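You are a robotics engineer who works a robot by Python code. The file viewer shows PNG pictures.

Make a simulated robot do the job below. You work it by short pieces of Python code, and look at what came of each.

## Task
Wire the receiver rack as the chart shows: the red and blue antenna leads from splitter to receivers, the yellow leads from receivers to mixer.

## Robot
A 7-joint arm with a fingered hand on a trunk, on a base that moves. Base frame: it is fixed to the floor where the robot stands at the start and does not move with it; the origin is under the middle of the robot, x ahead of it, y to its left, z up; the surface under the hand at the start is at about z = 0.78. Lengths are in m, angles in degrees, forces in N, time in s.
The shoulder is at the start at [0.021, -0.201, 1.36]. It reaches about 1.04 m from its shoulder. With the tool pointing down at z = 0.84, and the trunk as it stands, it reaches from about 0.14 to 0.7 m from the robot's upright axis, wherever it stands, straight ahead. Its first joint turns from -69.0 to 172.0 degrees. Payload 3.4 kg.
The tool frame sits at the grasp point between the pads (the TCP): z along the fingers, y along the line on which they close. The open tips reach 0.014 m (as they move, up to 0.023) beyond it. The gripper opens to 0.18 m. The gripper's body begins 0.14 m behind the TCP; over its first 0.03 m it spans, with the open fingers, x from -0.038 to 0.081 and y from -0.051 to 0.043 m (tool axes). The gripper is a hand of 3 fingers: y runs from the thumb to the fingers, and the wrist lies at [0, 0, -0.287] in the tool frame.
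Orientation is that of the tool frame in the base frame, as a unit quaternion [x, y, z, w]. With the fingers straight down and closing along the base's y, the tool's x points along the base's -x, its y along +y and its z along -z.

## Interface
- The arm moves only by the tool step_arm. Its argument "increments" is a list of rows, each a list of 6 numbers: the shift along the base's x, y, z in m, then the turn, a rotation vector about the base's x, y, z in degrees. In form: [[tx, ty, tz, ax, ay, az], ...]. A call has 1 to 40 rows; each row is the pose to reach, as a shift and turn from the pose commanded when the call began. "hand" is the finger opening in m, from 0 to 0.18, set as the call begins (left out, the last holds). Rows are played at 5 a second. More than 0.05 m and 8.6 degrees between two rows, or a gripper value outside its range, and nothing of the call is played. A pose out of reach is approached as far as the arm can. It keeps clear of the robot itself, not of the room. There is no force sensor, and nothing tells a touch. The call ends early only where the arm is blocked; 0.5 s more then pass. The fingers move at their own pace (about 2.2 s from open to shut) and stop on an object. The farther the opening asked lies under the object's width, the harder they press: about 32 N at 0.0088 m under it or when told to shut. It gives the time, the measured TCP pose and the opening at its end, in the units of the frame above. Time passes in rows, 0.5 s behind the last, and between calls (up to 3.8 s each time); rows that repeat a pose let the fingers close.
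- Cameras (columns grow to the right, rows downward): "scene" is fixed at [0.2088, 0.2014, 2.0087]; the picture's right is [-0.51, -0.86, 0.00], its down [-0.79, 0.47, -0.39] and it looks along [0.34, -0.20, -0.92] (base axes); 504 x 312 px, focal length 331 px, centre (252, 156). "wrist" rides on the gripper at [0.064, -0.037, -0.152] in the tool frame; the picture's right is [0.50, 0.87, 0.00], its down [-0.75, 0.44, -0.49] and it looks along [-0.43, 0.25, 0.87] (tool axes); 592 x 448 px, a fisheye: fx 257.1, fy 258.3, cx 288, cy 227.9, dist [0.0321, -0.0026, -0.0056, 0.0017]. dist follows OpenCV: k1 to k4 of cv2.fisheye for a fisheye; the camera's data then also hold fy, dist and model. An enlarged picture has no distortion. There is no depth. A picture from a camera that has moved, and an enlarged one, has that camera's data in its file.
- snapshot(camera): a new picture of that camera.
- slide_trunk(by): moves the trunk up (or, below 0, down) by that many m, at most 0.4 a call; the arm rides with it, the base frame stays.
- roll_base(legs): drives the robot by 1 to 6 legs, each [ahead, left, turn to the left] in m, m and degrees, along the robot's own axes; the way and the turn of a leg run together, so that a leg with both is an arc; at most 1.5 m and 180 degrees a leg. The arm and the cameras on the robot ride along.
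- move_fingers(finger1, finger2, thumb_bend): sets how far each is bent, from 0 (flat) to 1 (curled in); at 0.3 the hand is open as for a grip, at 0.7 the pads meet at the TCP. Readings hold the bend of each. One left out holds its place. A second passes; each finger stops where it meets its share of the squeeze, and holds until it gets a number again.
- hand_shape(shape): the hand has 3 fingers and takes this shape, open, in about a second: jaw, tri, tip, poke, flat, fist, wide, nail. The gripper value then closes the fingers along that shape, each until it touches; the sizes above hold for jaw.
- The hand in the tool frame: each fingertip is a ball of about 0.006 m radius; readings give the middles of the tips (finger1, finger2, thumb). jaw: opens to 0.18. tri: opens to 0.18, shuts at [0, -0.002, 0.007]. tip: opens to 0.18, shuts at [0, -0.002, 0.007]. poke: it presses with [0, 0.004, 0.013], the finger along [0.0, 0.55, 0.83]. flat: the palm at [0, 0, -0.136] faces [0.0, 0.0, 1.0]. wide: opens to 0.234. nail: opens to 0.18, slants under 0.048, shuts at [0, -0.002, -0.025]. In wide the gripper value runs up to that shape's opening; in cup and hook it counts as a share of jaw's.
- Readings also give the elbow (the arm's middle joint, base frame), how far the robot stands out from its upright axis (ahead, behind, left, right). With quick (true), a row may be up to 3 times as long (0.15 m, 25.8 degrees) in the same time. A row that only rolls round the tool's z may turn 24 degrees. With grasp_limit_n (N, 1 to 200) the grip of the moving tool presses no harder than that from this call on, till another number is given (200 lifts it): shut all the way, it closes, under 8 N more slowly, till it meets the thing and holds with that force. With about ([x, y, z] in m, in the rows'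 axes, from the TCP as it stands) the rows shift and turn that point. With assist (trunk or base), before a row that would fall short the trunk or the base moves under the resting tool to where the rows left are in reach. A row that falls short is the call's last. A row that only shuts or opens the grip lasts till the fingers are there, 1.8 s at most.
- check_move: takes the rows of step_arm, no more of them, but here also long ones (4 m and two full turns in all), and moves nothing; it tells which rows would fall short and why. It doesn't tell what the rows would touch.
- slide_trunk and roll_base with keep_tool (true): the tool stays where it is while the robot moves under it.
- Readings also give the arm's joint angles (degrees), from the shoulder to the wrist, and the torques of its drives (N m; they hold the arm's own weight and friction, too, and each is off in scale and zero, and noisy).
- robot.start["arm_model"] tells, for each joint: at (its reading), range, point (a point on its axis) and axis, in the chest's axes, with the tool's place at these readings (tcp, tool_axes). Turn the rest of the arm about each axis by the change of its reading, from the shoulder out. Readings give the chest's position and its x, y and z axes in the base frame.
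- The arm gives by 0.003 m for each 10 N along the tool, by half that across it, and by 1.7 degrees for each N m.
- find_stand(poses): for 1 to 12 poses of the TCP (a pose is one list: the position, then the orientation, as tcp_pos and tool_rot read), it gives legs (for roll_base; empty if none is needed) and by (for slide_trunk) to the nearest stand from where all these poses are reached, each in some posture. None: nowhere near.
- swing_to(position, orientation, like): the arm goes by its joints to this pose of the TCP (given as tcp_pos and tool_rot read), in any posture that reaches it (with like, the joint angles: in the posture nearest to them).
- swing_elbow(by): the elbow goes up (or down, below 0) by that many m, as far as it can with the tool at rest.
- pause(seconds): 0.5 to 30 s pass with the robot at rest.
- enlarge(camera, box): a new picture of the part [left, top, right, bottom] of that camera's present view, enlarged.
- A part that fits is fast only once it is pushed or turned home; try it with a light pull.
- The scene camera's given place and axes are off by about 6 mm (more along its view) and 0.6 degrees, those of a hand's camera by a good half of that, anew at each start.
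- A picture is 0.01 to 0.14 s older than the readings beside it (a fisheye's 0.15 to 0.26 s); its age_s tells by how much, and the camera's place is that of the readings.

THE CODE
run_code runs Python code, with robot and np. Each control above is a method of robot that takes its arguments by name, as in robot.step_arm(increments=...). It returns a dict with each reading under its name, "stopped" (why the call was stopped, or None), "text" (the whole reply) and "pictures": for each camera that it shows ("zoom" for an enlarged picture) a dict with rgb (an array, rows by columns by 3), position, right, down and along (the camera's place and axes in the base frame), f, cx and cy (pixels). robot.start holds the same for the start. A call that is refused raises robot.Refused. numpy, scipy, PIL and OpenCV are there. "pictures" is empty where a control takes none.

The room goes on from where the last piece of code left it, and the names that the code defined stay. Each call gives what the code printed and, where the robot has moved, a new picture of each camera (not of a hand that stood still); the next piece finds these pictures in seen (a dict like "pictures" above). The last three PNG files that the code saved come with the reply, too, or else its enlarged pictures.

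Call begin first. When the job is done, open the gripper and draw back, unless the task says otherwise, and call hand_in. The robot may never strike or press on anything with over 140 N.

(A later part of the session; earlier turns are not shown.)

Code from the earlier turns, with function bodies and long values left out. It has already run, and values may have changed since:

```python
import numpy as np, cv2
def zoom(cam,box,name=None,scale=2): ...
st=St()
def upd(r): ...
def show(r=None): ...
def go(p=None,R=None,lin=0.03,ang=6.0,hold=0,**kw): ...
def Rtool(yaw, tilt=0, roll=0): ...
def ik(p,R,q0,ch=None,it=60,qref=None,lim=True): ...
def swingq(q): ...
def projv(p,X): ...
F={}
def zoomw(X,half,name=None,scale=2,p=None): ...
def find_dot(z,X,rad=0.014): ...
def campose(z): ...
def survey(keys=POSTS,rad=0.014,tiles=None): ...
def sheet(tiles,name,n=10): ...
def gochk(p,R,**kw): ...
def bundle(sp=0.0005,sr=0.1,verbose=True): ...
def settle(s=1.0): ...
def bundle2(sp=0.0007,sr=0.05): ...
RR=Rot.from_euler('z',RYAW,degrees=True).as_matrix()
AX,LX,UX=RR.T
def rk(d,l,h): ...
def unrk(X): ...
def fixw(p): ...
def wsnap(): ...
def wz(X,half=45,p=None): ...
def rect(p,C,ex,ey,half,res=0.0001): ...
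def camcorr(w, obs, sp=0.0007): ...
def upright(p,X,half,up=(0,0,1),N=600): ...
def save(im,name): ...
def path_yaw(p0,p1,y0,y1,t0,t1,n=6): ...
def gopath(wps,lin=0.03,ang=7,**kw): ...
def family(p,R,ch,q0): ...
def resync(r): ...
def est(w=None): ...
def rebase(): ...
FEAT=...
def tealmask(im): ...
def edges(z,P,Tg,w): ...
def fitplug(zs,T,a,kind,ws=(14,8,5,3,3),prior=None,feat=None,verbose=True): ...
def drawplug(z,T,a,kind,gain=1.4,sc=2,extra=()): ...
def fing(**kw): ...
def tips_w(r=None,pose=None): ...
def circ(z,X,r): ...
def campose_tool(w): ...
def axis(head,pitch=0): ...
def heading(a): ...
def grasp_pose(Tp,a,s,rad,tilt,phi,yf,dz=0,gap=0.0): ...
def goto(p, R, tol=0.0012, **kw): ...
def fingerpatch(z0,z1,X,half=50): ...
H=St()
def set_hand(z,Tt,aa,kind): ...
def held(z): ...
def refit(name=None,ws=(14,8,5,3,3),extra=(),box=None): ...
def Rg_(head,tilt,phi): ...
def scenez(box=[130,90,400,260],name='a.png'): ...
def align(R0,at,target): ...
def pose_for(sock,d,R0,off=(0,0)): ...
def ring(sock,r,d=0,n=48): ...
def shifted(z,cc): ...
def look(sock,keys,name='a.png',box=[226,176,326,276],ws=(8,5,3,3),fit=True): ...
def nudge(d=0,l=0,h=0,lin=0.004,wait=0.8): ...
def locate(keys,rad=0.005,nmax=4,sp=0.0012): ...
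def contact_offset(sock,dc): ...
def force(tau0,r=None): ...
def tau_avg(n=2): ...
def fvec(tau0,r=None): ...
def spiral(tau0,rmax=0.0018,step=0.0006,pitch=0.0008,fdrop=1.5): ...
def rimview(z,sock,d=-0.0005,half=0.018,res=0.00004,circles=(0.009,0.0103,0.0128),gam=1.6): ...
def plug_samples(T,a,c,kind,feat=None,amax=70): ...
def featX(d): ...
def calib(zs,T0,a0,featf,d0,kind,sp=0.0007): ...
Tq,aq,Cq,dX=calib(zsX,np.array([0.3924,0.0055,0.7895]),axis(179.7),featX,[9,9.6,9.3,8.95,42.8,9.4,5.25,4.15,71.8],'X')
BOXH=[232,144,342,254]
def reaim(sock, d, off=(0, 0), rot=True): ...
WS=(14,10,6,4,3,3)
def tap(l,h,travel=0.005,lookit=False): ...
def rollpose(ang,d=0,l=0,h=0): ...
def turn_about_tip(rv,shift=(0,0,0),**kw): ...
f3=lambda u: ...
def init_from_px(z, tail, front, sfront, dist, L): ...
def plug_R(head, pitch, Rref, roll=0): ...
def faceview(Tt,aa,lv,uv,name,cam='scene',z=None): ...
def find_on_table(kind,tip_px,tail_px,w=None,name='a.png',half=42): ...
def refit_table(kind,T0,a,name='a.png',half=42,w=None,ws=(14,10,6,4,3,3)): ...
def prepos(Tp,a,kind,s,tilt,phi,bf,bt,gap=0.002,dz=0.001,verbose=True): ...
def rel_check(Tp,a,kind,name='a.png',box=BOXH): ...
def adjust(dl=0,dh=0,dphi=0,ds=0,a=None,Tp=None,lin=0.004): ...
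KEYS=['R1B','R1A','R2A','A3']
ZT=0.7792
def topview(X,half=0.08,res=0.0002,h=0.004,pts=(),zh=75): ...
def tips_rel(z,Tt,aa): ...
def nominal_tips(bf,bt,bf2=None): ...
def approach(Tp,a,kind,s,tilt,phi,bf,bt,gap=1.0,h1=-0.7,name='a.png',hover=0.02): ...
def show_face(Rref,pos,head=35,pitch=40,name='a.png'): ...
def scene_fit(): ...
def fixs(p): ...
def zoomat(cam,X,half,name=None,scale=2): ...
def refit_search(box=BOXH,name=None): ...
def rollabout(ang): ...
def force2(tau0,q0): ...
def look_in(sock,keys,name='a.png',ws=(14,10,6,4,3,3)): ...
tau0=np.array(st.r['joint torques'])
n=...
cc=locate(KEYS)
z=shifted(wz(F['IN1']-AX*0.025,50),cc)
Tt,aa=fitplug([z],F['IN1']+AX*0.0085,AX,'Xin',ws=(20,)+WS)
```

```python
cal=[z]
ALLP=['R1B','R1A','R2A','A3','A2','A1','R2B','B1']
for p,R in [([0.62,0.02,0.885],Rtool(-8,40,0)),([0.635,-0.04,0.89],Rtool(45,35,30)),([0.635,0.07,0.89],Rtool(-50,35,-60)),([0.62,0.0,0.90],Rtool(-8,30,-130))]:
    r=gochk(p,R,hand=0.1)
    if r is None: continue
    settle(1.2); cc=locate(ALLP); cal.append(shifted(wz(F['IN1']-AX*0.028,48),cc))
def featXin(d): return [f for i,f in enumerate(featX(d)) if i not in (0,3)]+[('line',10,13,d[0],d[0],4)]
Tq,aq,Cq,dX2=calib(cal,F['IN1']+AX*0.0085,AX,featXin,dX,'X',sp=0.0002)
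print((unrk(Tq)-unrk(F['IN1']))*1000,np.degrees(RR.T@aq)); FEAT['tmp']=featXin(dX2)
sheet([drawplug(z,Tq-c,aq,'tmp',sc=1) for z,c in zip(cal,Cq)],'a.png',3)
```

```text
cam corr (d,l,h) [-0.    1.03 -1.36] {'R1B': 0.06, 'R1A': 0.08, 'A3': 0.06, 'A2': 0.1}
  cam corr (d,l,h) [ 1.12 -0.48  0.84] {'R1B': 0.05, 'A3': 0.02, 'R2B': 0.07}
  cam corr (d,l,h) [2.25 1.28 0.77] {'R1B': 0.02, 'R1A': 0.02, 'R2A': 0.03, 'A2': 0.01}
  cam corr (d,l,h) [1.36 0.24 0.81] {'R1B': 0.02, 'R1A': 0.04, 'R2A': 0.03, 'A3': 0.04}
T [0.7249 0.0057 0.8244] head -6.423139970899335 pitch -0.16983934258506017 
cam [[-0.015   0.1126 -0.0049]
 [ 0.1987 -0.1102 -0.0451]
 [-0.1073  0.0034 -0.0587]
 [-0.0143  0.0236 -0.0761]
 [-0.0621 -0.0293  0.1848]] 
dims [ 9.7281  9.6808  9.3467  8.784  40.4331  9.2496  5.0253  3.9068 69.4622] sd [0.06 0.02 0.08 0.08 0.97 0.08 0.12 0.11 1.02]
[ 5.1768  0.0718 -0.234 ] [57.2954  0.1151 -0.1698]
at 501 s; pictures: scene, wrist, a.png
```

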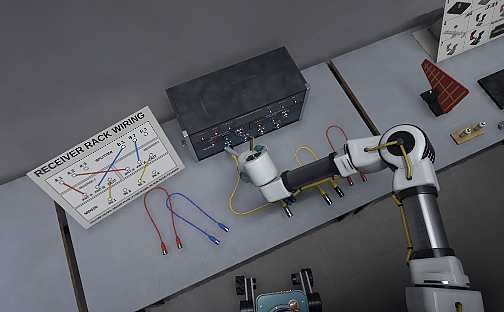

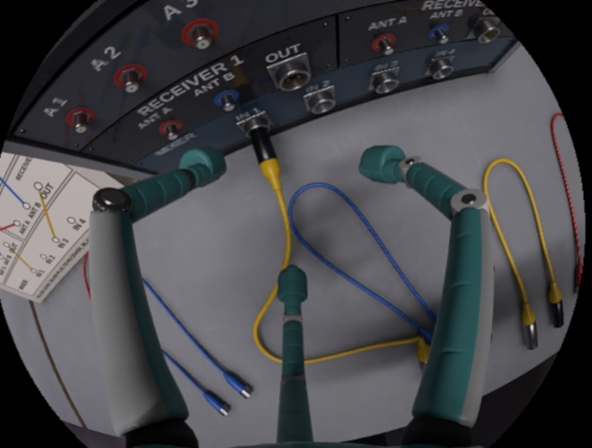

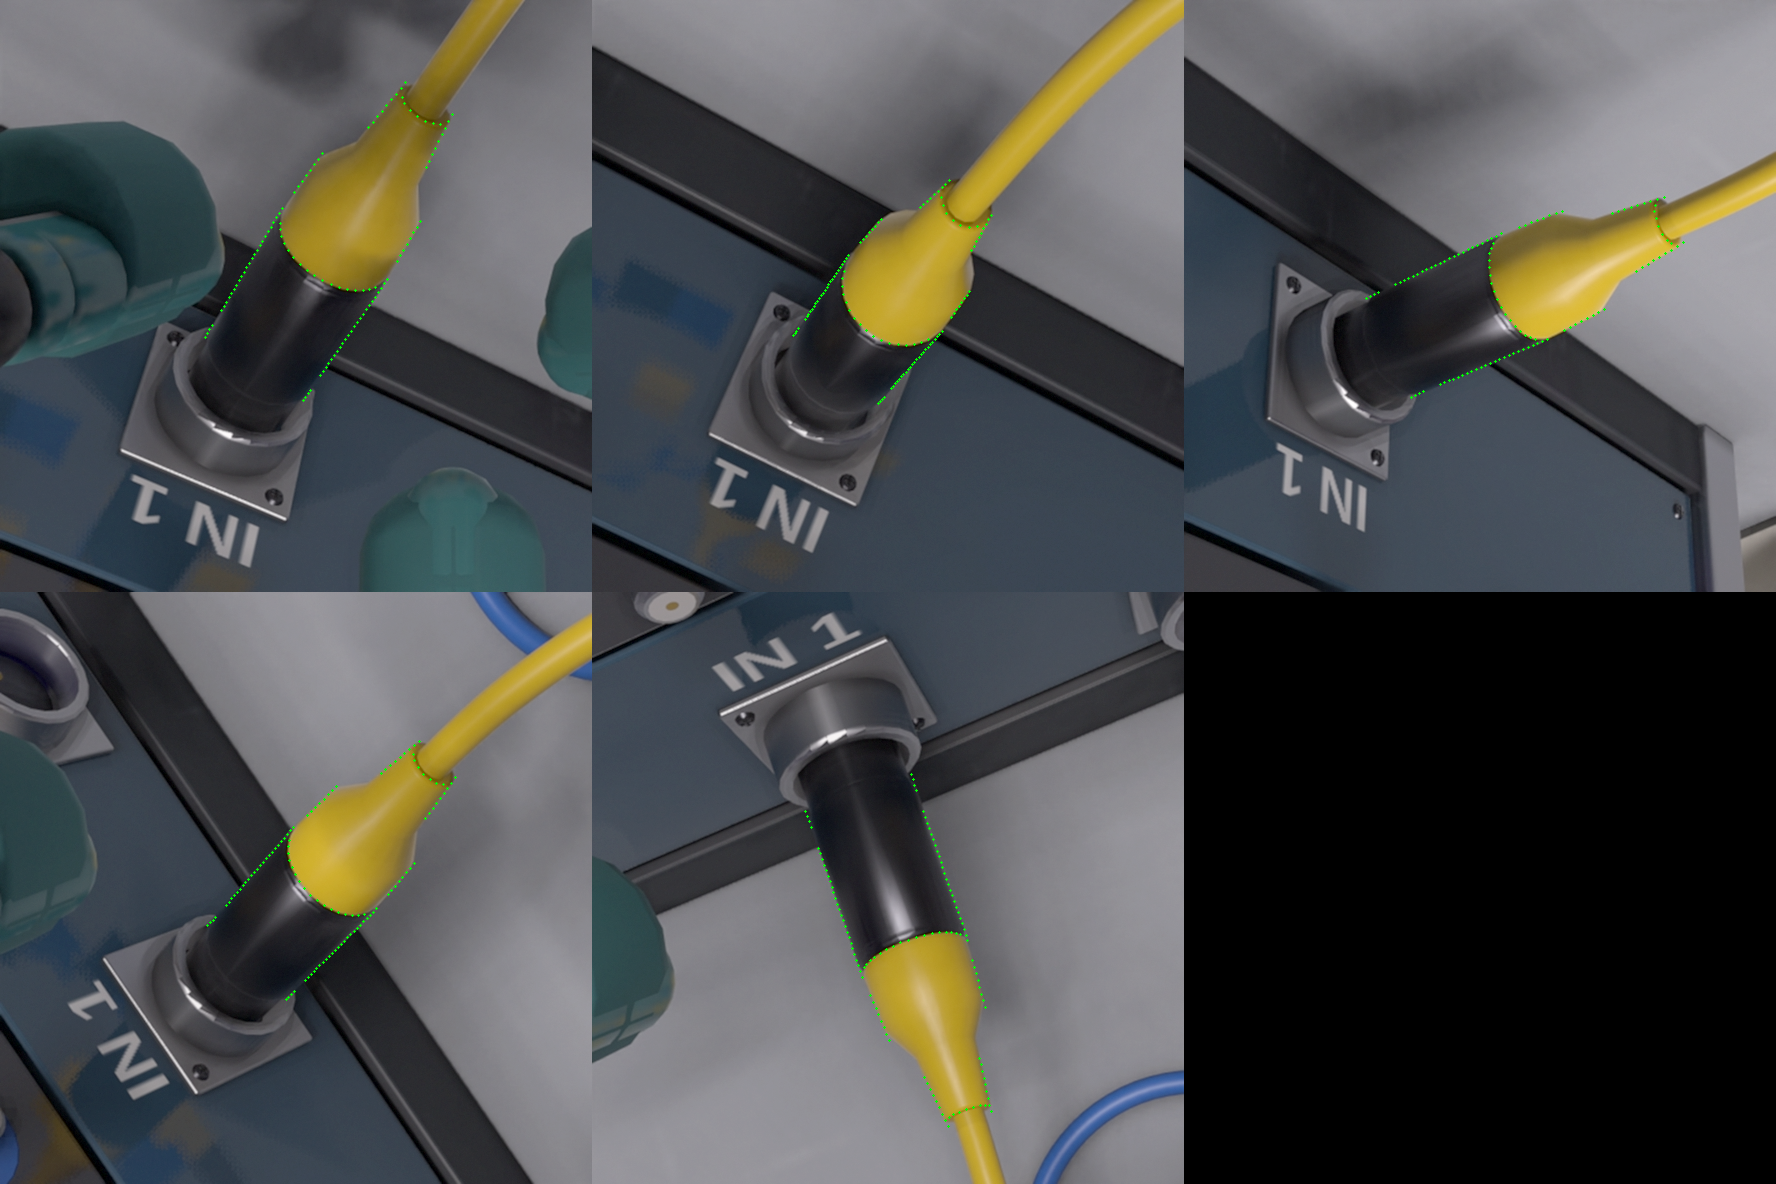

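```python
show()
print(FEAT)
```

```text
zoom (cam, box, name=None, scale=2)
ray (p, u, v)
proj (p, X)
onplane (p, u, v, P0, n)
onz (p, u, v, z)
tri (rays)
upd (r)
meas (r=None)
show (r=None)
rows_to (wps, lin=0.03, ang=6.0)
rel (rows)
play (rows, **kw)
go (p=None, R=None, lin=0.03, ang=6.0, hold=0, **kw)
grip (w, n=1, **kw)
chest (r=None)
fk (q, ch=None, full=False)
Rtool (yaw, tilt=0, roll=0)
chk (wps)
zoomat (cam, X, half, name=None, scale=2)
jac (q, ch=None)
ik (p, R, q0, ch=None, it=60, qref=None, lim=True)
sols (p, R, n=40, ch=None)
swing (p, R, like)
jpath (q0, q1, n=10)
swingq (q)
warp (p, Rv, f, W, H, cx=None, cy=None)
projv (p, X)
zoomw (X, half, name=None, scale=2, p=None)
find_dot (z, X, rad=0.014)
campose (z)
survey (keys=['A1', 'A2', 'A3', 'B1', 'B2', 'B3', 'R1A', 'R1B', 'R2A', 'R2B'], rad=0.014, tiles=None)
sheet (tiles, name, n=10)
gochk (p, R, **kw)
least_squares (fun, x0, jac='2-point', bounds=(-inf, inf), method='trf', ftol=1e-08, xtol=1e-08, gtol=1e-08, x_scale=None, loss='linear', f_scale=1.0, diff_step=None, tr_solver=None, tr_options=None, jac_sparsity=None, max_nfev=None, verbose=0, args=(), kwargs=None, callback=None, workers=None)
bundle (sp=0.0005, sr=0.1, verbose=True)
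settle (s=1.0)
bundle2 (sp=0.0007, sr=0.05)
rk (d, l, h)
unrk (X)
fixw (p)
wsnap ()
wz (X, half=45, p=None)
rect (p, C, ex, ey, half, res=0.0001)
camcorr (w, obs, sp=0.0007)
upright (p, X, half, up=(0, 0, 1), N=600)
save (im, name)
path_yaw (p0, p1, y0, y1, t0, t1, n=6)
gopath (wps, lin=0.03, ang=7, **kw)
family (p, R, ch, q0)
resync (r)
est (w=None)
rebase ()
plug_samples (T, a, c, kind, feat=None, amax=70)
tealmask (im)
edges (z, P, Tg, w)
fitplug (zs, T, a, kind, ws=(14, 8, 5, 3, 3), prior=None, feat=None, verbose=True)
drawplug (z, T, a, kind, gain=1.4, sc=2, extra=())
fing (**kw)
tips_w (r=None, pose=None)
circ (z, X, r)
campose_tool (w)
axis (head, pitch=0)
heading (a)
grasp_pose (Tp, a, s, rad, tilt, phi, yf, dz=0, gap=0.0)
goto (p, R, tol=0.0012, **kw)
fingerpatch (z0, z1, X, half=50)
set_hand (z, Tt, aa, kind)
held (z)
refit (name=None, ws=(14, 8, 5, 3, 3), extra=(), box=None)
Rg_ (head, tilt, phi)
scenez (box=[130, 90, 400, 260], name='a.png')
align (R0, at, target)
pose_for (sock, d, R0, off=(0, 0))
ring (sock, r, d=0, n=48)
locate (keys, rad=0.005, nmax=4, sp=0.0012)
shifted (z, cc)
look (sock, keys, name='a.png', box=[226, 176, 326, 276], ws=(8, 5, 3, 3), fit=True)
nudge (d=0, l=0, h=0, lin=0.004, wait=0.8)
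contact_offset (sock, dc)
force (tau0, r=None)
tau_avg (n=2)
fvec (tau0, r=None)
spiral (tau0, rmax=0.0018, step=0.0006, pitch=0.0008, fdrop=1.5)
rimview (z, sock, d=-0.0005, half=0.018, res=4e-05, circles=(0.009, 0.0103, 0.0128), gam=1.6)
featX (d)
calib (zs, T0, a0, featf, d0, kind, sp=0.0007)
reaim (sock, d, off=(0, 0), rot=True)
tap (l, h, travel=0.005, lookit=False)
rollpose (ang, d=0, l=0, h=0)
turn_about_tip (rv, shift=(0, 0, 0), **kw)
f3 (u)
init_from_px (z, tail, front, sfront, dist, L)
plug_R (head, pitch, Rref, roll=0)
faceview (Tt, aa, lv, uv, name, cam='scene', z=None)
find_on_table (kind, tip_px, tail_px, w=None, name='a.png', half=42)
refit_table (kind, T0, a, name='a.png', half=42, w=None, ws=(14, 10, 6, 4, 3, 3))
prepos (Tp, a, kind, s, tilt, phi, bf, bt, gap=0.002, dz=0.001, verbose=True)
rel_check (Tp, a, kind, name='a.png', box=[232, 144, 342, 254])
adjust (dl=0, dh=0, dphi=0, ds=0, a=None, Tp=None, lin=0.004)
topview (X, half=0.08, res=0.0002, h=0.004, pts=(), zh=75)
tips_rel (z, Tt, aa)
nominal_tips (bf, bt, bf2=None)
show_face (Rref, pos, head=35, pitch=40, name='a.png')
scene_fit ()
fixs (p)
refit_search (box=[232, 144, 342, 254], name=None)
rollabout (ang)
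force2 (tau0, q0)
look_in (sock, keys, name='a.png', ws=(14, 10, 6, 4, 3, 3))
featXin (d)
t 501.2 pos [0.6209 0.0004 0.9016] dp [0.9 0.4 1.6] drot [ 0.23  0.1  -0.01] gap 0.1008 stop None 
  q [91.0, 10.1, -126.8, 101.8, 44.8, -53.2, -120.1] tau [20.75, -0.96, 7.03, 0.05, -0.88, -0.1, 0.11]
{'X': [('line', 1.5, 13, np.float64(9.036230157403372), np.float64(9.036230157403372)), ('line', 17, 41, np.float64(9.630896109273246), np.float64(9.630896109273246)), ('line', 44.5, 53, np.float64(9.396959243174257), np.float64(8.978480714789681)), ('arc', 0.3, np.float64(8.936230157403372)), ('arc', np.float64(43.27591006409834), np.float64(9.168269388174608)), ('line', 61, 70.5, np.float64(5.380463486399971), np.float64(4.3373218783649525)), ('arc', np.float64(72.06649827433355), np.float64(4.187321878364952), array([-60., -40., -20.,   0.,  20.,  40.,  60.]))], 'F': [('line', 1.5, 10.5, 7.6, 7.6), ('line', 13.5, 31, 7.0, 7.0), ('arc', 0.5, 7.5), ('arc', 12, 7.0)], 'Xin': [('line', 17, 41, np.float64(9.630896109273246), np.float64(9.630896109273246)), ('line', 44.5, 53, np.float64(9.396959243174257), np.float64(8.978480714789681)), ('arc', np.float64(43.27591006409834), np.float64(9.168269388174608)), ('line', 61, 70.5, np.float64(5.380463486399971), np.float64(4.3373218783649525)), ('arc', np.float64(72.06649827433355), np.float64(4.187321878364952), array([-60., -40., -20.,   0.,  20.,  40.,  60.])), ('line', 9, 13, np.float64(9.036230157403372), np.float64(9.036230157403372))], 'tmp': [('line', 17, 41, np.float64(9.680807517605606), np.float64(9.680807517605606)), ('line', 44.5, 53, np.float64(9.346742110863895), np.float64(8.78400074594329)), ('arc', np.float64(40.43312477694212), np.float64(9.249634354023105)), ('line', 61, 70.5, np.float64(5.025297975225339), np.float64(3.906792435948819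)), ('arc', np.float64(69.46223848865755), np.float64(3.756792435948819), array([-60., -40., -20.,   0.,  20.,  40.,  60.])), ('line', 10, 13, np.float64(9.728089614505), np.float64(9.728089614505), 4)]}
at 501 s; pictures: none, as the robot has not moved
```

```python
z=zoom('scene',[60,40,440,275],'a.png',3)
w=wsnap(); save(cv2.resize(w['rgb'],None,fx=2,fy=2,interpolation=cv2.INTER_CUBIC),'b.png')
```

```text
at 501 s; pictures: a.png, b.png
```

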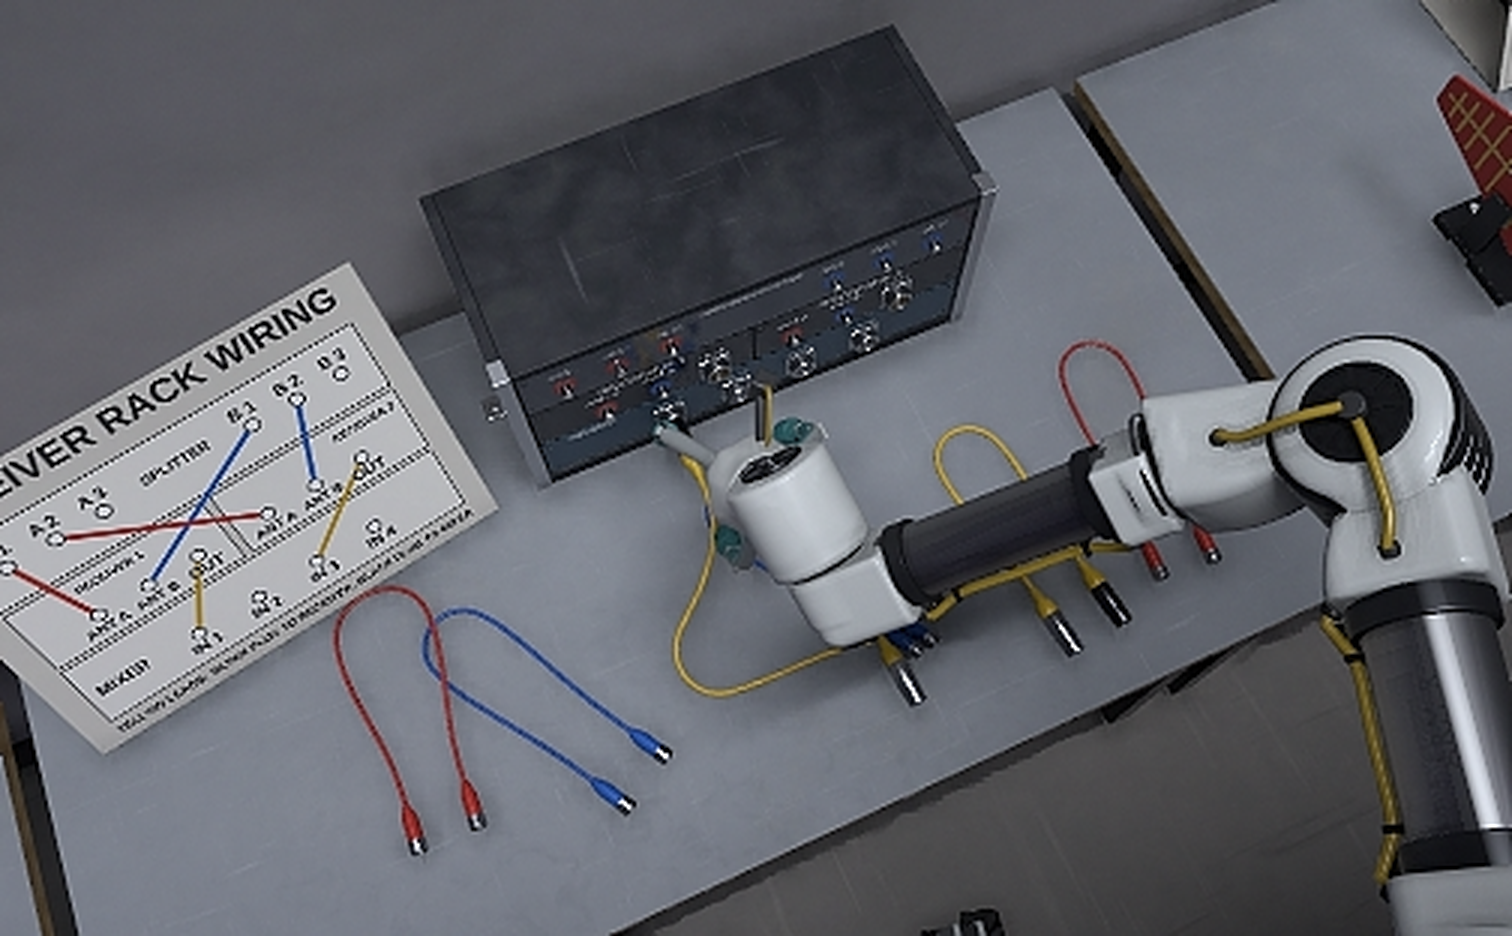

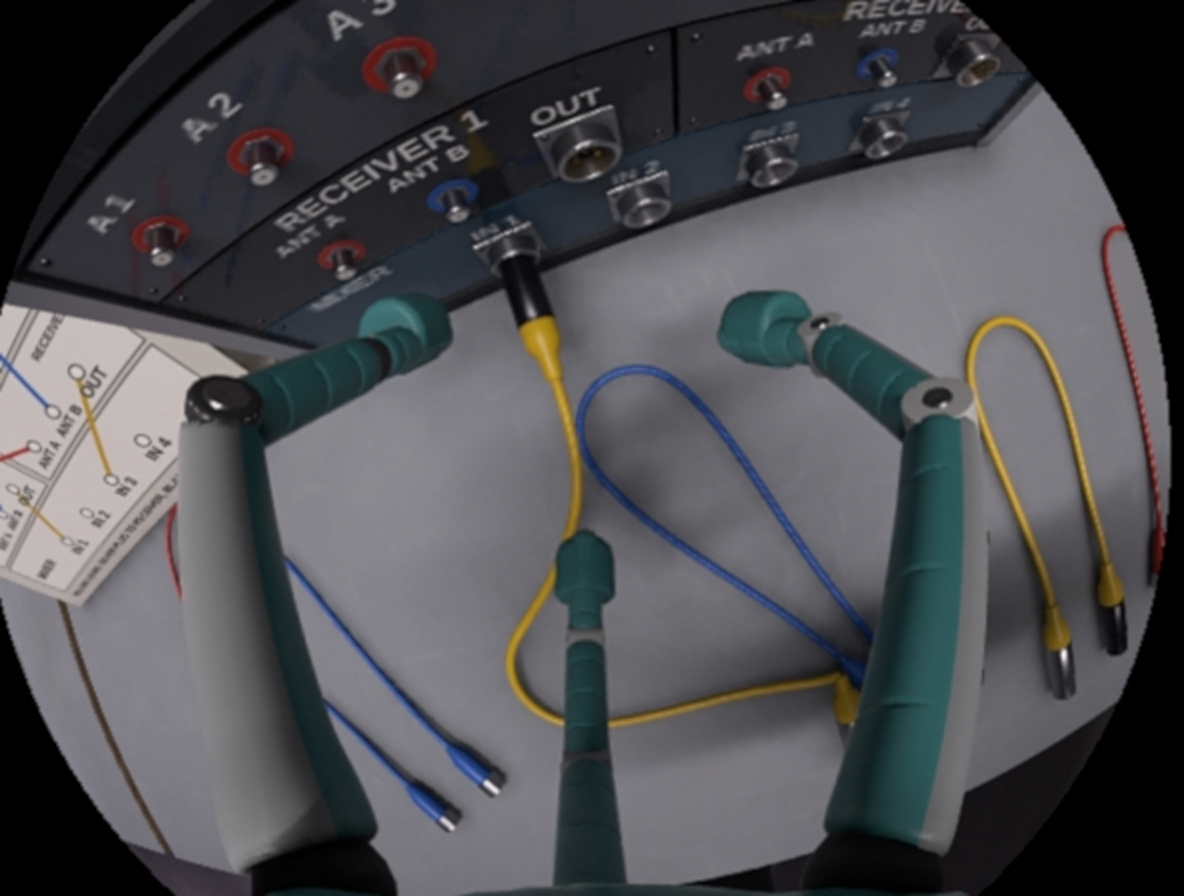

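```python
rebase()
wps=[(np.array([0.56,0.0,0.93]),Rtool(122,5))]+path_yaw([0.56,0,0.93],[0.40,-0.04,0.90],122,-180,5,15,n=16)
r=gopath(wps,lin=0.03,ang=8); settle(0.8); show()
w=wsnap(); save(cv2.resize(w['rgb'],None,fx=2,fy=2,interpolation=cv2.INTER_CUBIC),'b.png')
save(topview([0.40,-0.06,ZT]),'a.png')
```

```text
NOT OK would fall short: row 12, 13, 14, 15, 16, 17, 18 (row 12: joint 3, 7 at its end (1 is at the shoulder); short by 0.003 m and 109.0 degrees; another posture of the arm reaches the last pose; with assist the robot looks for a place from which the rows are in reach)
fingertips at the last pose, as now bent (base frame): [[0.446, -0.067, 0.881], [0.351, -0.067, 0.906], [0.398, 0.017, 0.892]]
t 502.0 pos [0.6208 0.0004 0.9015] dp [ 0.3751  0.3733 -0.0881] drot [-0.   -0.01 -0.01] gap 0.1008 stop None 
  q [91.0, 10.1, -126.8, 101.8, 44.8, -53.2, -120.1] tau [21.16, -0.62, 7.09, -0.35, -0.97, -0.06, 0.05]
at 502 s; pictures: scene, wrist, b.png, a.png
```

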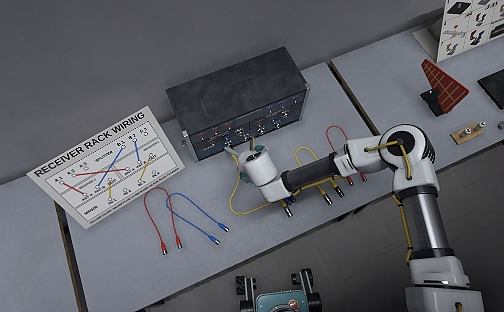

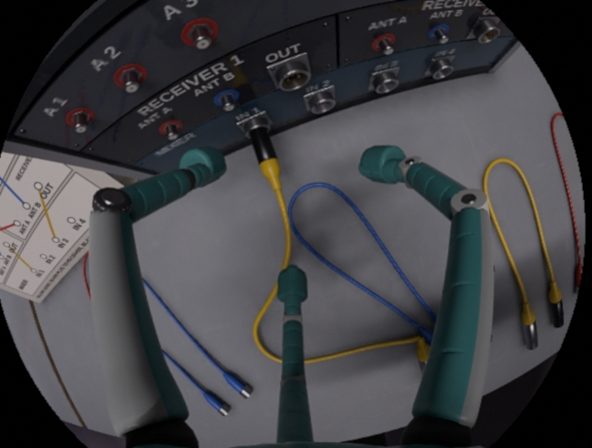

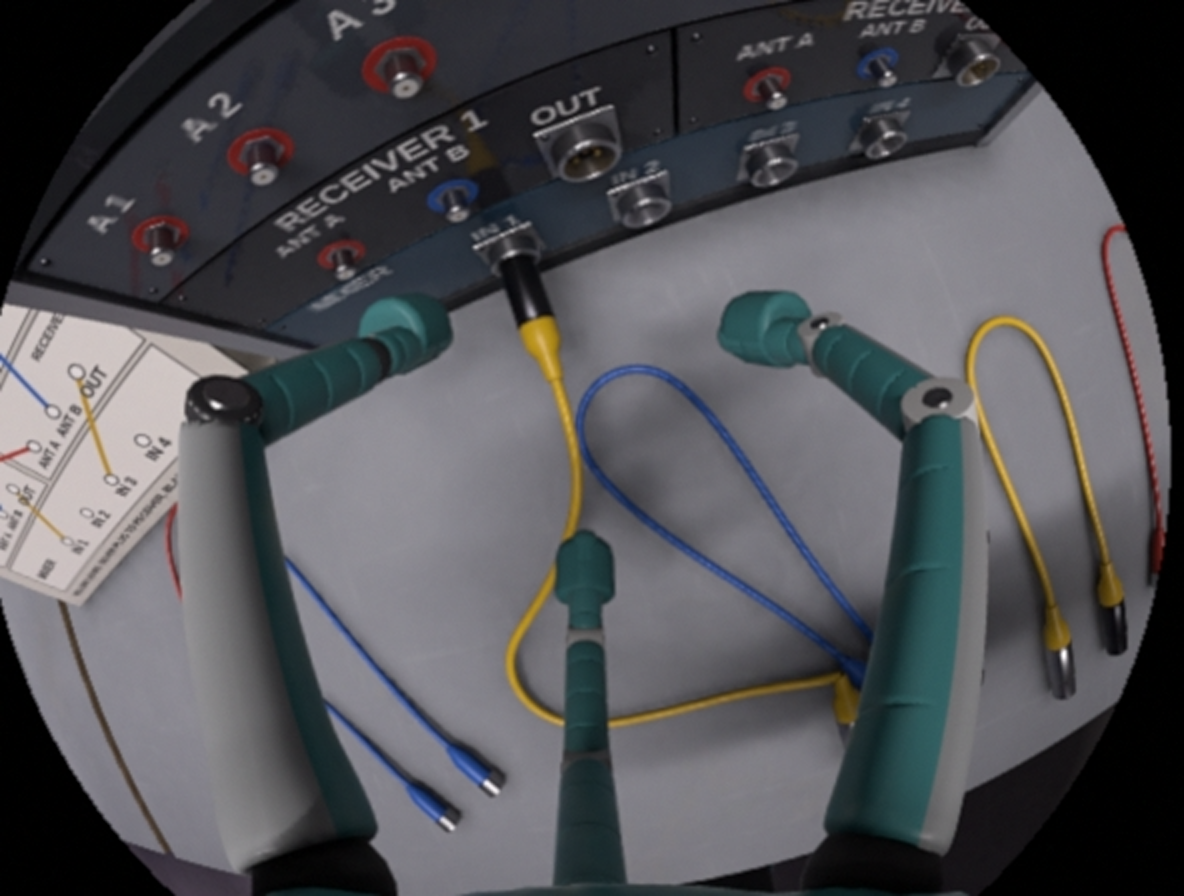

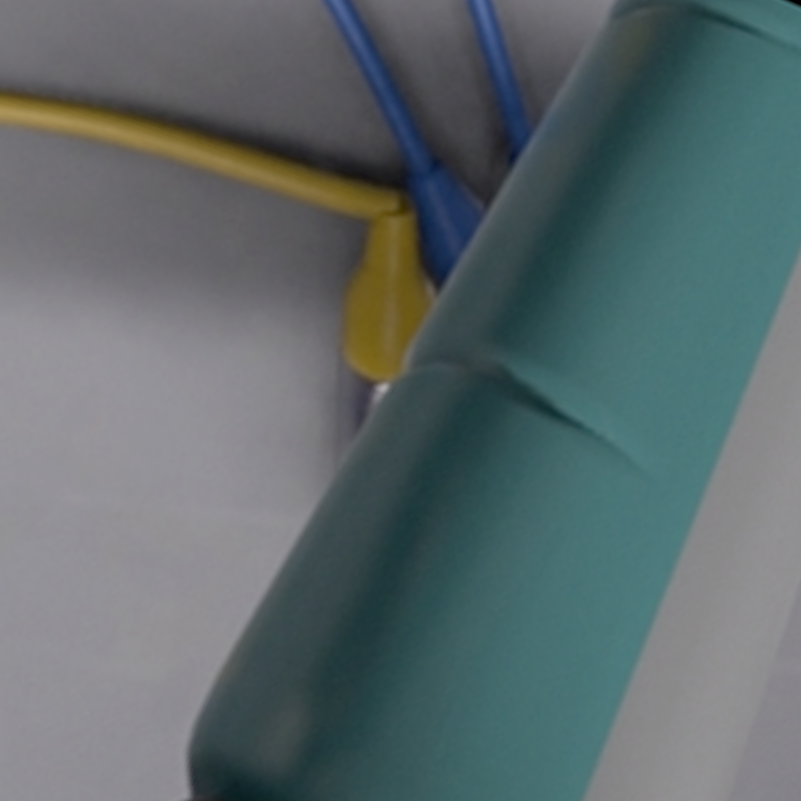

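```python
print([j['range'] for j in robot.start['arm_model']['joints']] if 'joints' in robot.start['arm_model'] else robot.start['arm_model'])
q=np.array(st.r['joint angles'])
for p,R in wps:
    out=ik(p,R,q); print(out); q=out[0] if isinstance(out,tuple) else out
```

```text
{'at': [-0.82, 125.67, -16.96, 97.76, -55.14, 70.69, 86.54], 'range': [[-66.0, 170.0], [-23.0, 147.0], [-147.0, 147.0], [2.0, 144.0], [-164.0, 164.0], [-115.0, 115.0], [-172.0, 172.0]], 'point': [[0.018, -0.1178, 0.0013], [0.018, -0.1927, 0.0018], [0.0188, -0.2861, 0.0696], [0.0514, -0.5095, 0.2201], [0.1631, -0.5429, 0.2007], [0.395, -0.4913, 0.1215], [0.3953, -0.4919, 0.0665]], 'axis': [[0.0, -1.0, 0.006], [-0.9999, 0.0001, 0.0128], [0.0074, -0.8088, 0.588], [0.3016, 0.5625, 0.7698], [0.9437, -0.0609, -0.3252], [0.0608, 0.9981, -0.0106], [0.0051, -0.0109, -0.9999]], 'slides': [False, False, False, False, False, False, False], 'tcp': [0.3965, -0.4945, -0.1657], 'tool_axes': [[-1.0, 0.0004, -0.0051], [0.0004, 0.9999, -0.0109], [0.0051, -0.0109, -0.9999]]}
(array([  97.4709,    6.9725, -118.499 ,   87.8624,  104.4757,  -61.0932, -162.5109]), np.float64(2.6505821258386477e-06))
(array([  99.152 ,    8.857 , -120.745 ,   92.16  ,  103.9106,  -56.863 , -142.0561]), np.float64(3.465992139413006e-06))
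(array([ 101.2024,   10.4103, -123.6167,   96.8972,  102.0785,  -52.0654, -120.4339]), np.float64(4.8956033509642994e-06))
(array([ 103.5389,   11.3583, -127.0579,  101.7992,   98.6293,  -47.1577,  -97.2517]), np.float64(7.095457328282657e-06))
(array([ 105.8457,   11.6126, -130.6878,  106.5114,   93.3026,  -42.9828,  -72.2892]), np.float64(8.88111090637198e-06))
(array([ 107.465 ,   11.5153, -133.597 ,  110.6278,   86.4105,  -40.9187,  -46.1044]), np.float64(5.752578390824314e-06))
(array([ 107.7829,   11.5847, -134.7951,  113.8161,   79.6476,  -42.1321,  -20.5529]), np.float64(3.083400391165372e-06))
(array([ 107.0347,   11.6591, -134.3927,  115.9601,   75.1728,  -45.9902,    2.7068]), np.float64(3.9722630138597796e-06))
(array([ 105.8643,   11.3219, -133.1616,  117.0527,   73.6993,  -50.898 ,   23.5406]), np.float64(1.7964190481876599e-06))
(array([ 104.6175,   10.5876, -131.5812,  117.1094,   74.8415,  -55.7734,   42.3808]), np.float64(3.5460683436016336e-07))
(array([ 103.3956,    9.7494, -129.877 ,  116.2212,   77.8929,  -60.0746,   59.6197]), np.float64(6.202019381490269e-05))
(array([ 102.2241,    9.1412, -128.2008,  114.5973,   82.1192,  -63.5458,   75.5958]), np.float64(1.561363099044677e-05))
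(array([ 101.1314,    9.0338, -126.6798,  112.5625,   86.8821,  -66.0571,   90.6447]), np.float64(9.817512845364892e-06))
(array([ 100.1762,    9.6082, -125.4252,  110.5224,   91.6932,  -67.5015,  105.1068]), np.float64(1.4084163124167724e-05))
(array([  99.4225,   10.9799, -124.5161,  108.913 ,   96.1826,  -67.7773,  119.3103]), np.float64(3.1019611337416056e-05))
(array([  98.9368,   13.1988, -124.0273,  108.1438,  100.0469,  -66.7699,  133.5629]), np.float64(5.11221148658656e-05))
(array([  98.7871,   16.2394, -124.0614,  108.5432,  102.9869,  -64.3631,  148.1607]), np.float64(7.190179091085386e-05))
at 502 s; pictures: none, as the robot has not moved
```

```python
r=gopath([(np.array([0.58,0.0,0.92]),Rtool(-8,20,-70)),(np.array([0.55,0.0,0.92]),Rtool(-8,15,0))],lin=0.03,ang=8); show()
wps=path_yaw(st.p,[0.40,-0.04,0.90],-8,-180,15,15,n=10)
r=gopath(wps,lin=0.03,ang=8); settle(0.8); show()
if r: save(topview([0.40,-0.06,ZT]),'a.png')
```

```text
t 506.0 pos [ 0.55   -0.0004  0.9189] dp [ 0.  -0.4 -1.1] drot [ 0.15  0.01 -0.19] gap 0.1008 stop None 
  q [73.6, 18.5, -97.2, 107.1, 56.2, -79.1, -13.7] tau [19.4, -1.07, 7.98, 2.84, -1.16, 0.02, 0.09]
t 513.2 pos [ 0.401  -0.0386  0.9003] dp [1.  1.4 0.3] drot [ 0.03 -0.07  0.23] gap 0.1008 stop None 
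  q [67.8, 23.9, -87.8, 108.5, 81.2, -97.6, 150.1] tau [19.8, -0.71, 7.15, 3.87, -0.71, -0.07, 0.07]
at 513 s; pictures: scene, wrist, a.png
```

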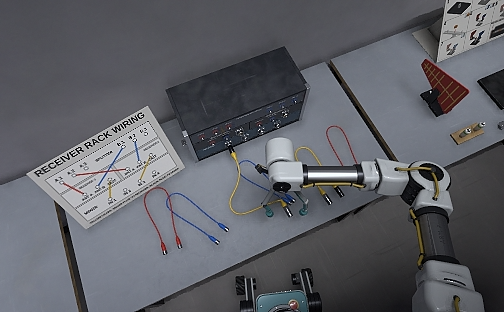

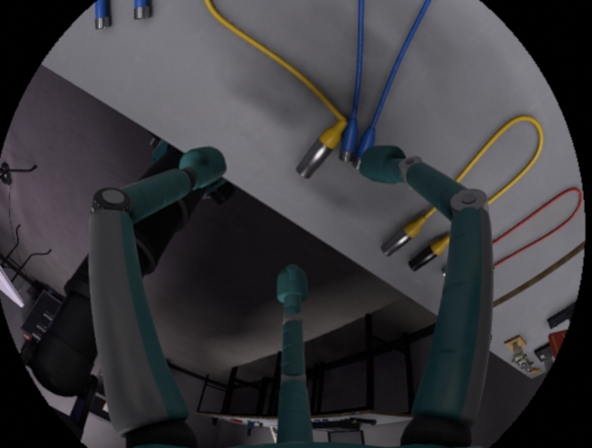

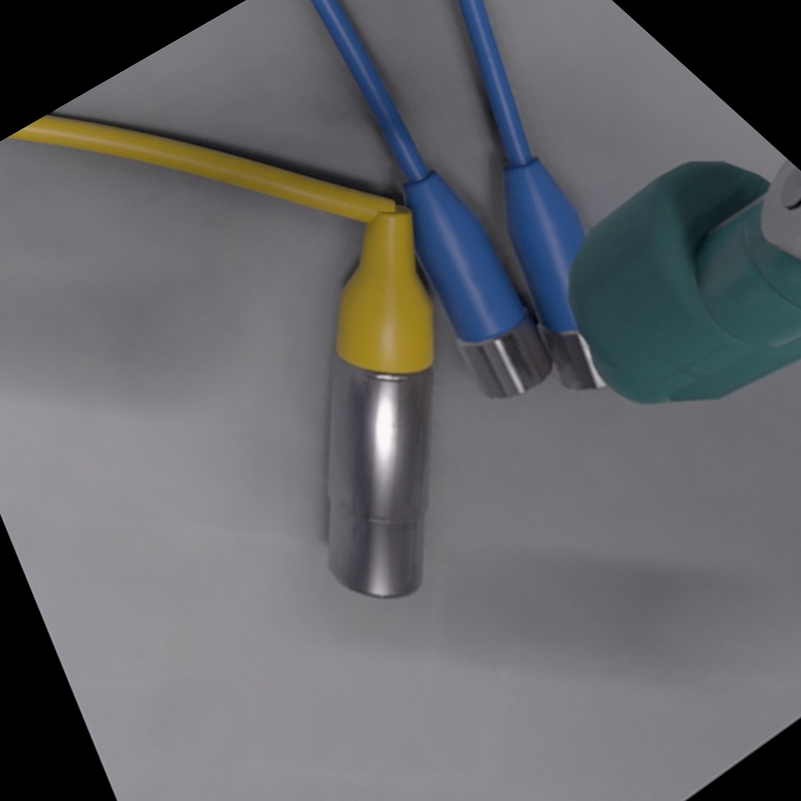

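```python
fing(finger1=0.67,finger2=0.67,thumb_bend=0.56)
rebase()
Tp,a=refit_table('X',np.array([0.362,-0.055,ZT+0.0093]),axis(178),ws=(30,20,14,10,6,4,3,3))
```

```text
bend [0.67, 0.67, 0.56] gap 0.0307 tips [[11.0, 6.0, 7.8], [-10.8, 7.1, 8.1], [-0.3, -37.5, 7.4]]
fit tip [ 0.3676 -0.054   0.7877] head 177.7 pitch -0.4 n 141 med 0.18 sd [0.17 0.07 0.26 0.05 0.14]
at 514 s; pictures: scene, wrist, a.png
```

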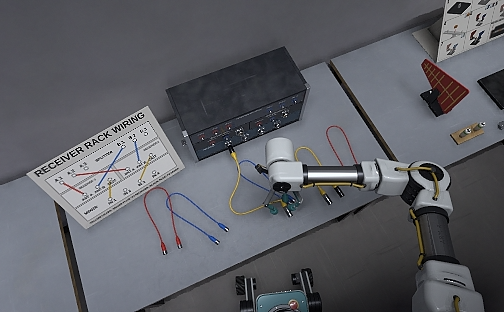

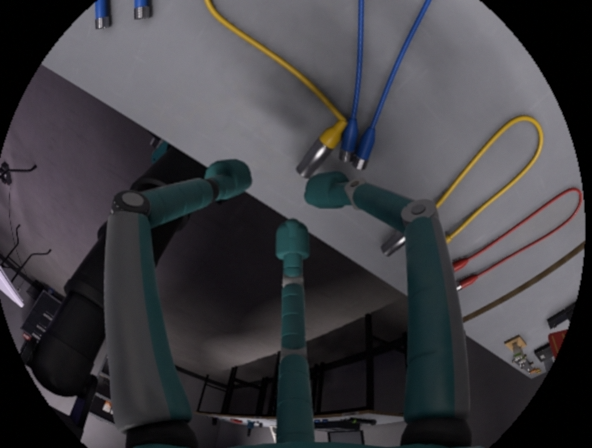

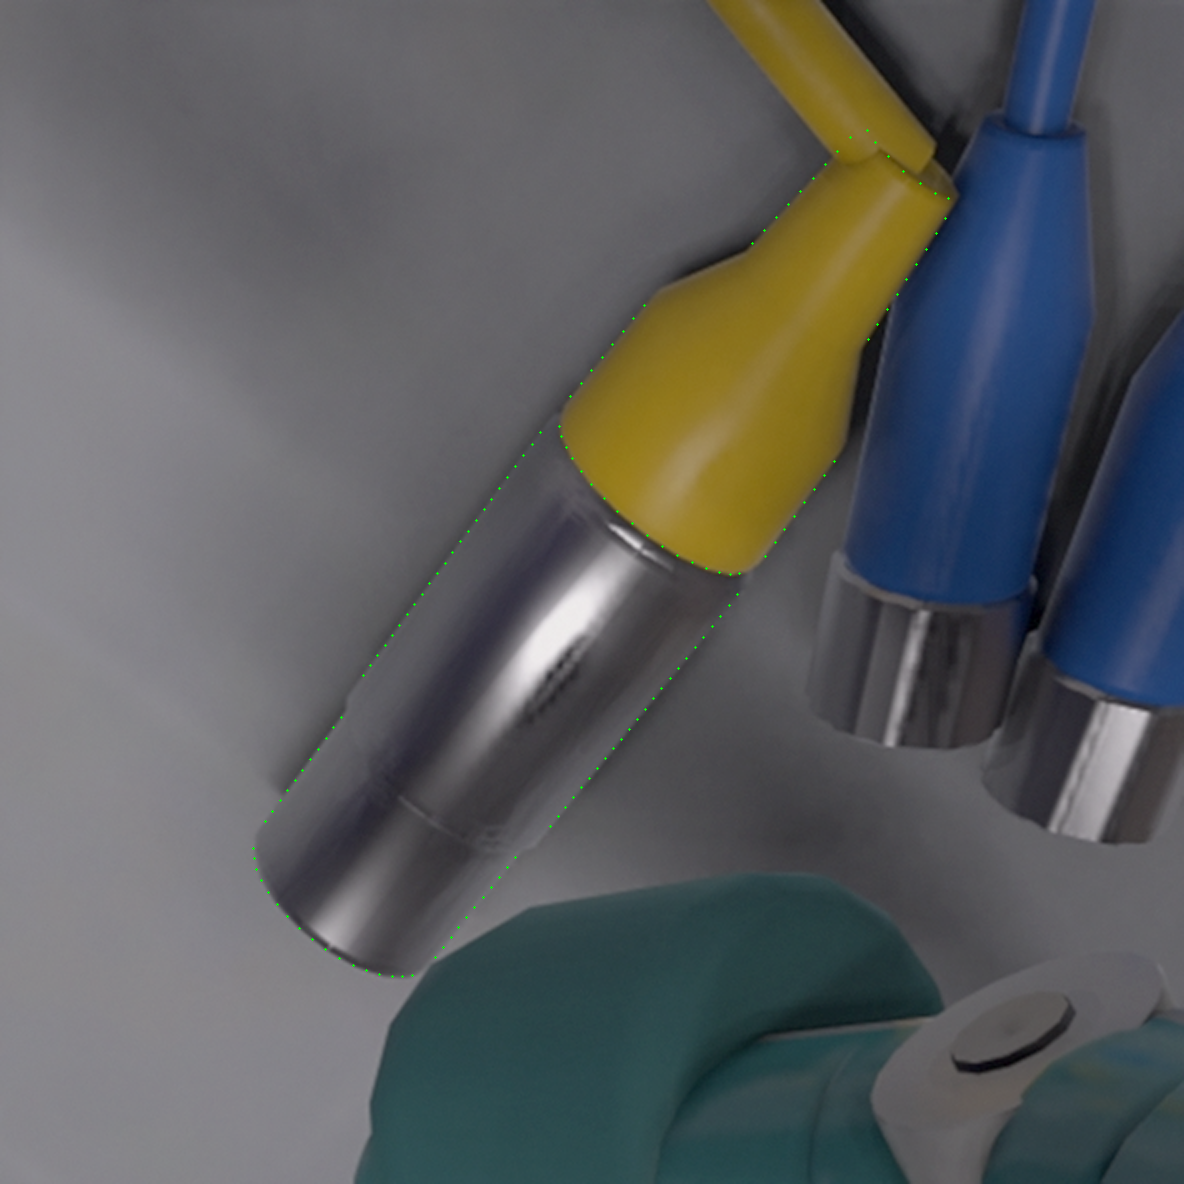

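```python
fing(thumb_bend=0.585)
Tp,a=approach(Tp,a,'X',s=17,tilt=15,phi=6,bf=0.67,bt=0.585,h1=0.3); show()
```

```text
bend [0.67, 0.67, 0.58] gap 0.0268 tips [[11.4, 5.8, 7.3], [-10.3, 5.5, 6.9], [0.1, -34.3, 7.5]]
fit tip [ 0.3674 -0.0548  0.788 ] head 177.8 pitch -0.0 n 109 med 0.28 sd [0.14 0.06 0.17 0.03 0.1 ]
  tips (s,l,h) [[28.6, 19.8, 6.4], [6.5, 19.1, 12.3], [17.6, -19.8, 5.2]] head 177.7 z 0.7881
  tips (s,l,h) [[27.6, 17.4, 1.4], [5.4, 16.9, 7.2], [16.4, -22.1, 0.2]] head 177.6 z 0.7868
t 522.9 pos [ 0.3877 -0.0648  0.7977] dp [ 1.5633 -2.168   2.6264] drot [ 0.27  0.07 -0.08] gap 0.0302 stop None 
  q [61.3, 22.5, -95.5, 101.1, 69.9, -92.3, 150.1] tau [16.35, -1.58, 5.48, 4.18, -0.63, 0.35, 0.13]
at 523 s; pictures: scene, wrist, a.png
```

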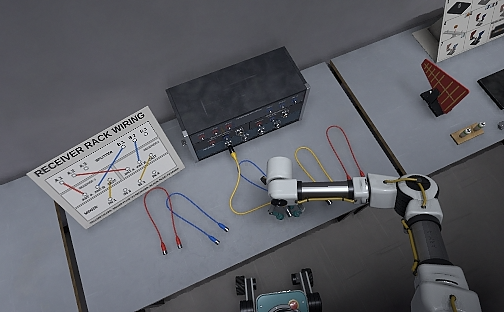

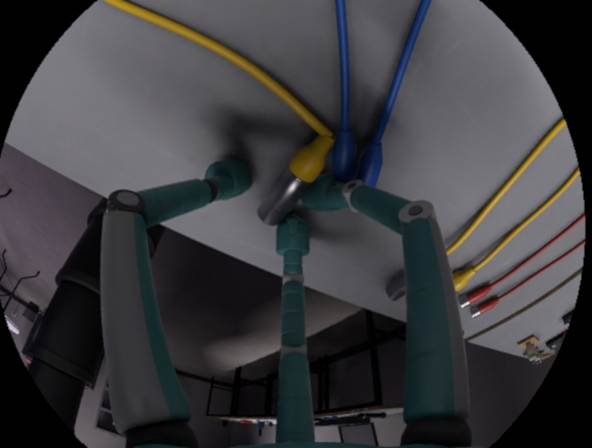

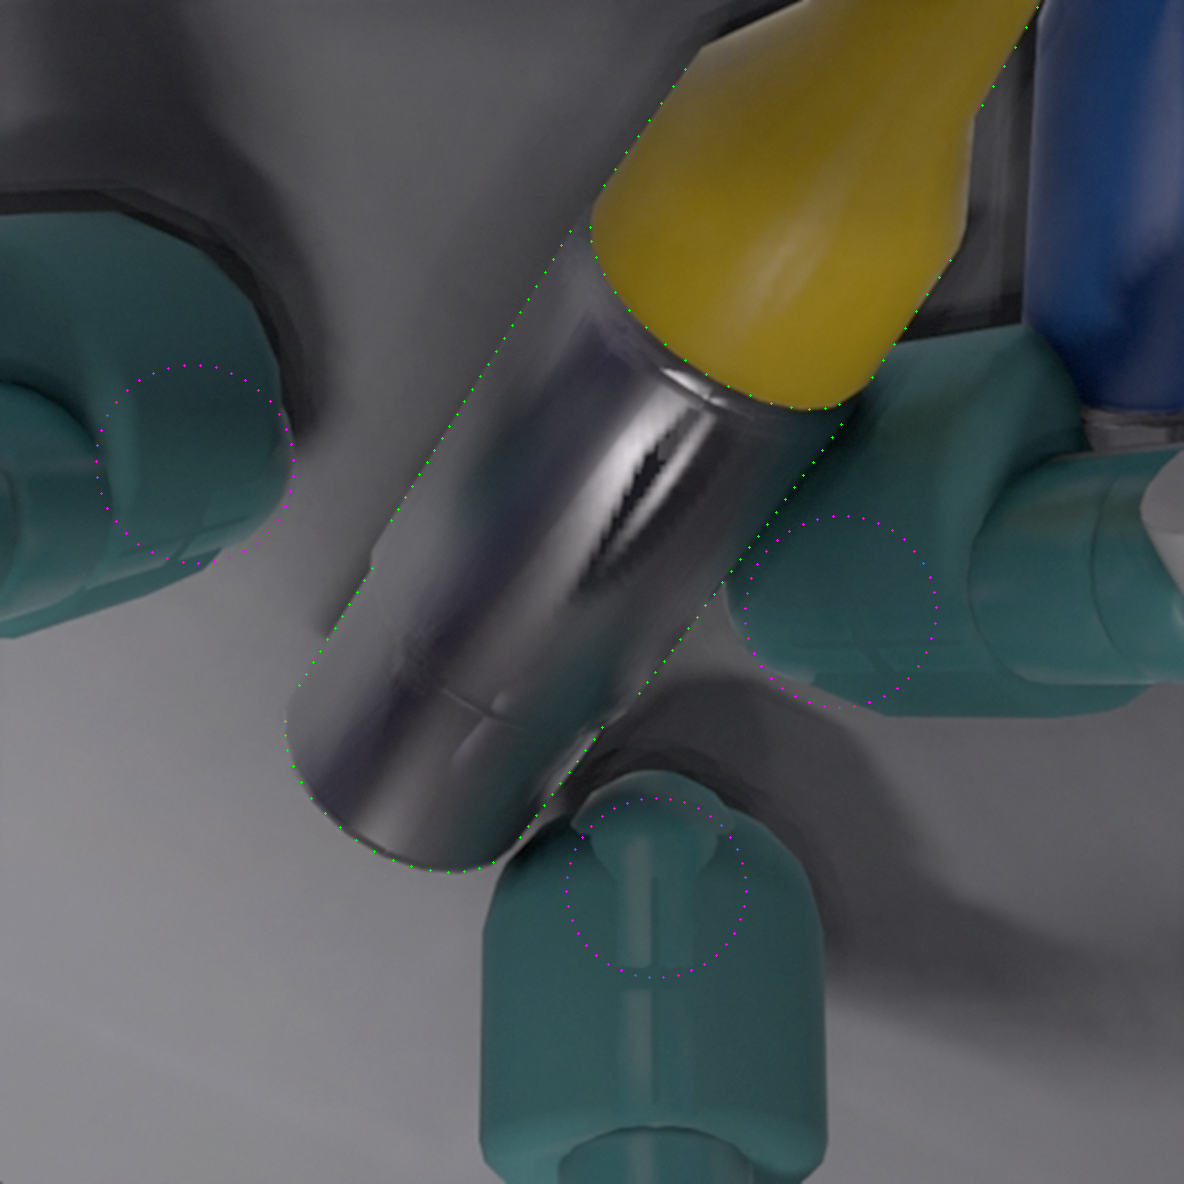

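```python
go(st.p+[0,0,0.002]); settle(0.5); show()
fing(thumb_bend=0.61); fing(finger1=0.72,finger2=0.72,thumb_bend=0.72)
z,Tt,aa=refit_search(name='a.png')
go(st.p+[0,0,0.006],lin=0.004); settle(0.6); show()
z,Tt,aa=refit_search(name='a.png'); print(Tt,heading(aa),np.degrees(aa[2]))
```

```text
t 525.0 pos [ 0.386  -0.0636  0.7971] dp [-0.1367 -0.968   0.0264] drot [ 0.16  0.07 -0.07] gap 0.0277 stop None 
  q [61.3, 22.6, -95.6, 101.3, 69.9, -92.5, 150.3] tau [18.19, -0.88, 6.85, 4.75, -0.78, -0.27, 0.09]
bend [0.67, 0.67, 0.6] gap 0.0204 tips [[11.7, 6.2, 6.8], [-11.5, 5.6, 6.5], [0.7, -28.5, 7.3]]
bend [0.71, 0.71, 0.64] gap 0.0108 tips [[3.7, 0.0, 5.3], [-4.2, 1.0, 5.3], [-0.2, -24.9, 9.5]]
  score 55 in tool: tip [-14.6 -12.2  14. ] axis [-0.966  0.007  0.257] moved [ 0.7 -1.3  0.1] turned 0.7
t 529.4 pos [ 0.387  -0.0631  0.8028] dp [ 0.8633 -0.468  -0.2736] drot [ 0.04 -0.04 -0.05] gap 0.0109 stop None 
  q [61.6, 22.6, -95.3, 101.8, 70.3, -93.1, 150.7] tau [18.48, -0.59, 6.82, 4.54, -0.77, -0.14, 0.09]
  score 62 in tool: tip [-15.5 -11.4  15. ] axis [-0.965 -0.063  0.256] moved [-1.   0.9  1. ] turned 4.0
[ 0.3677 -0.0531  0.7913] 174.17863190915634 -0.25747428463596184
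at 529 s; pictures: scene, wrist, a.png
```

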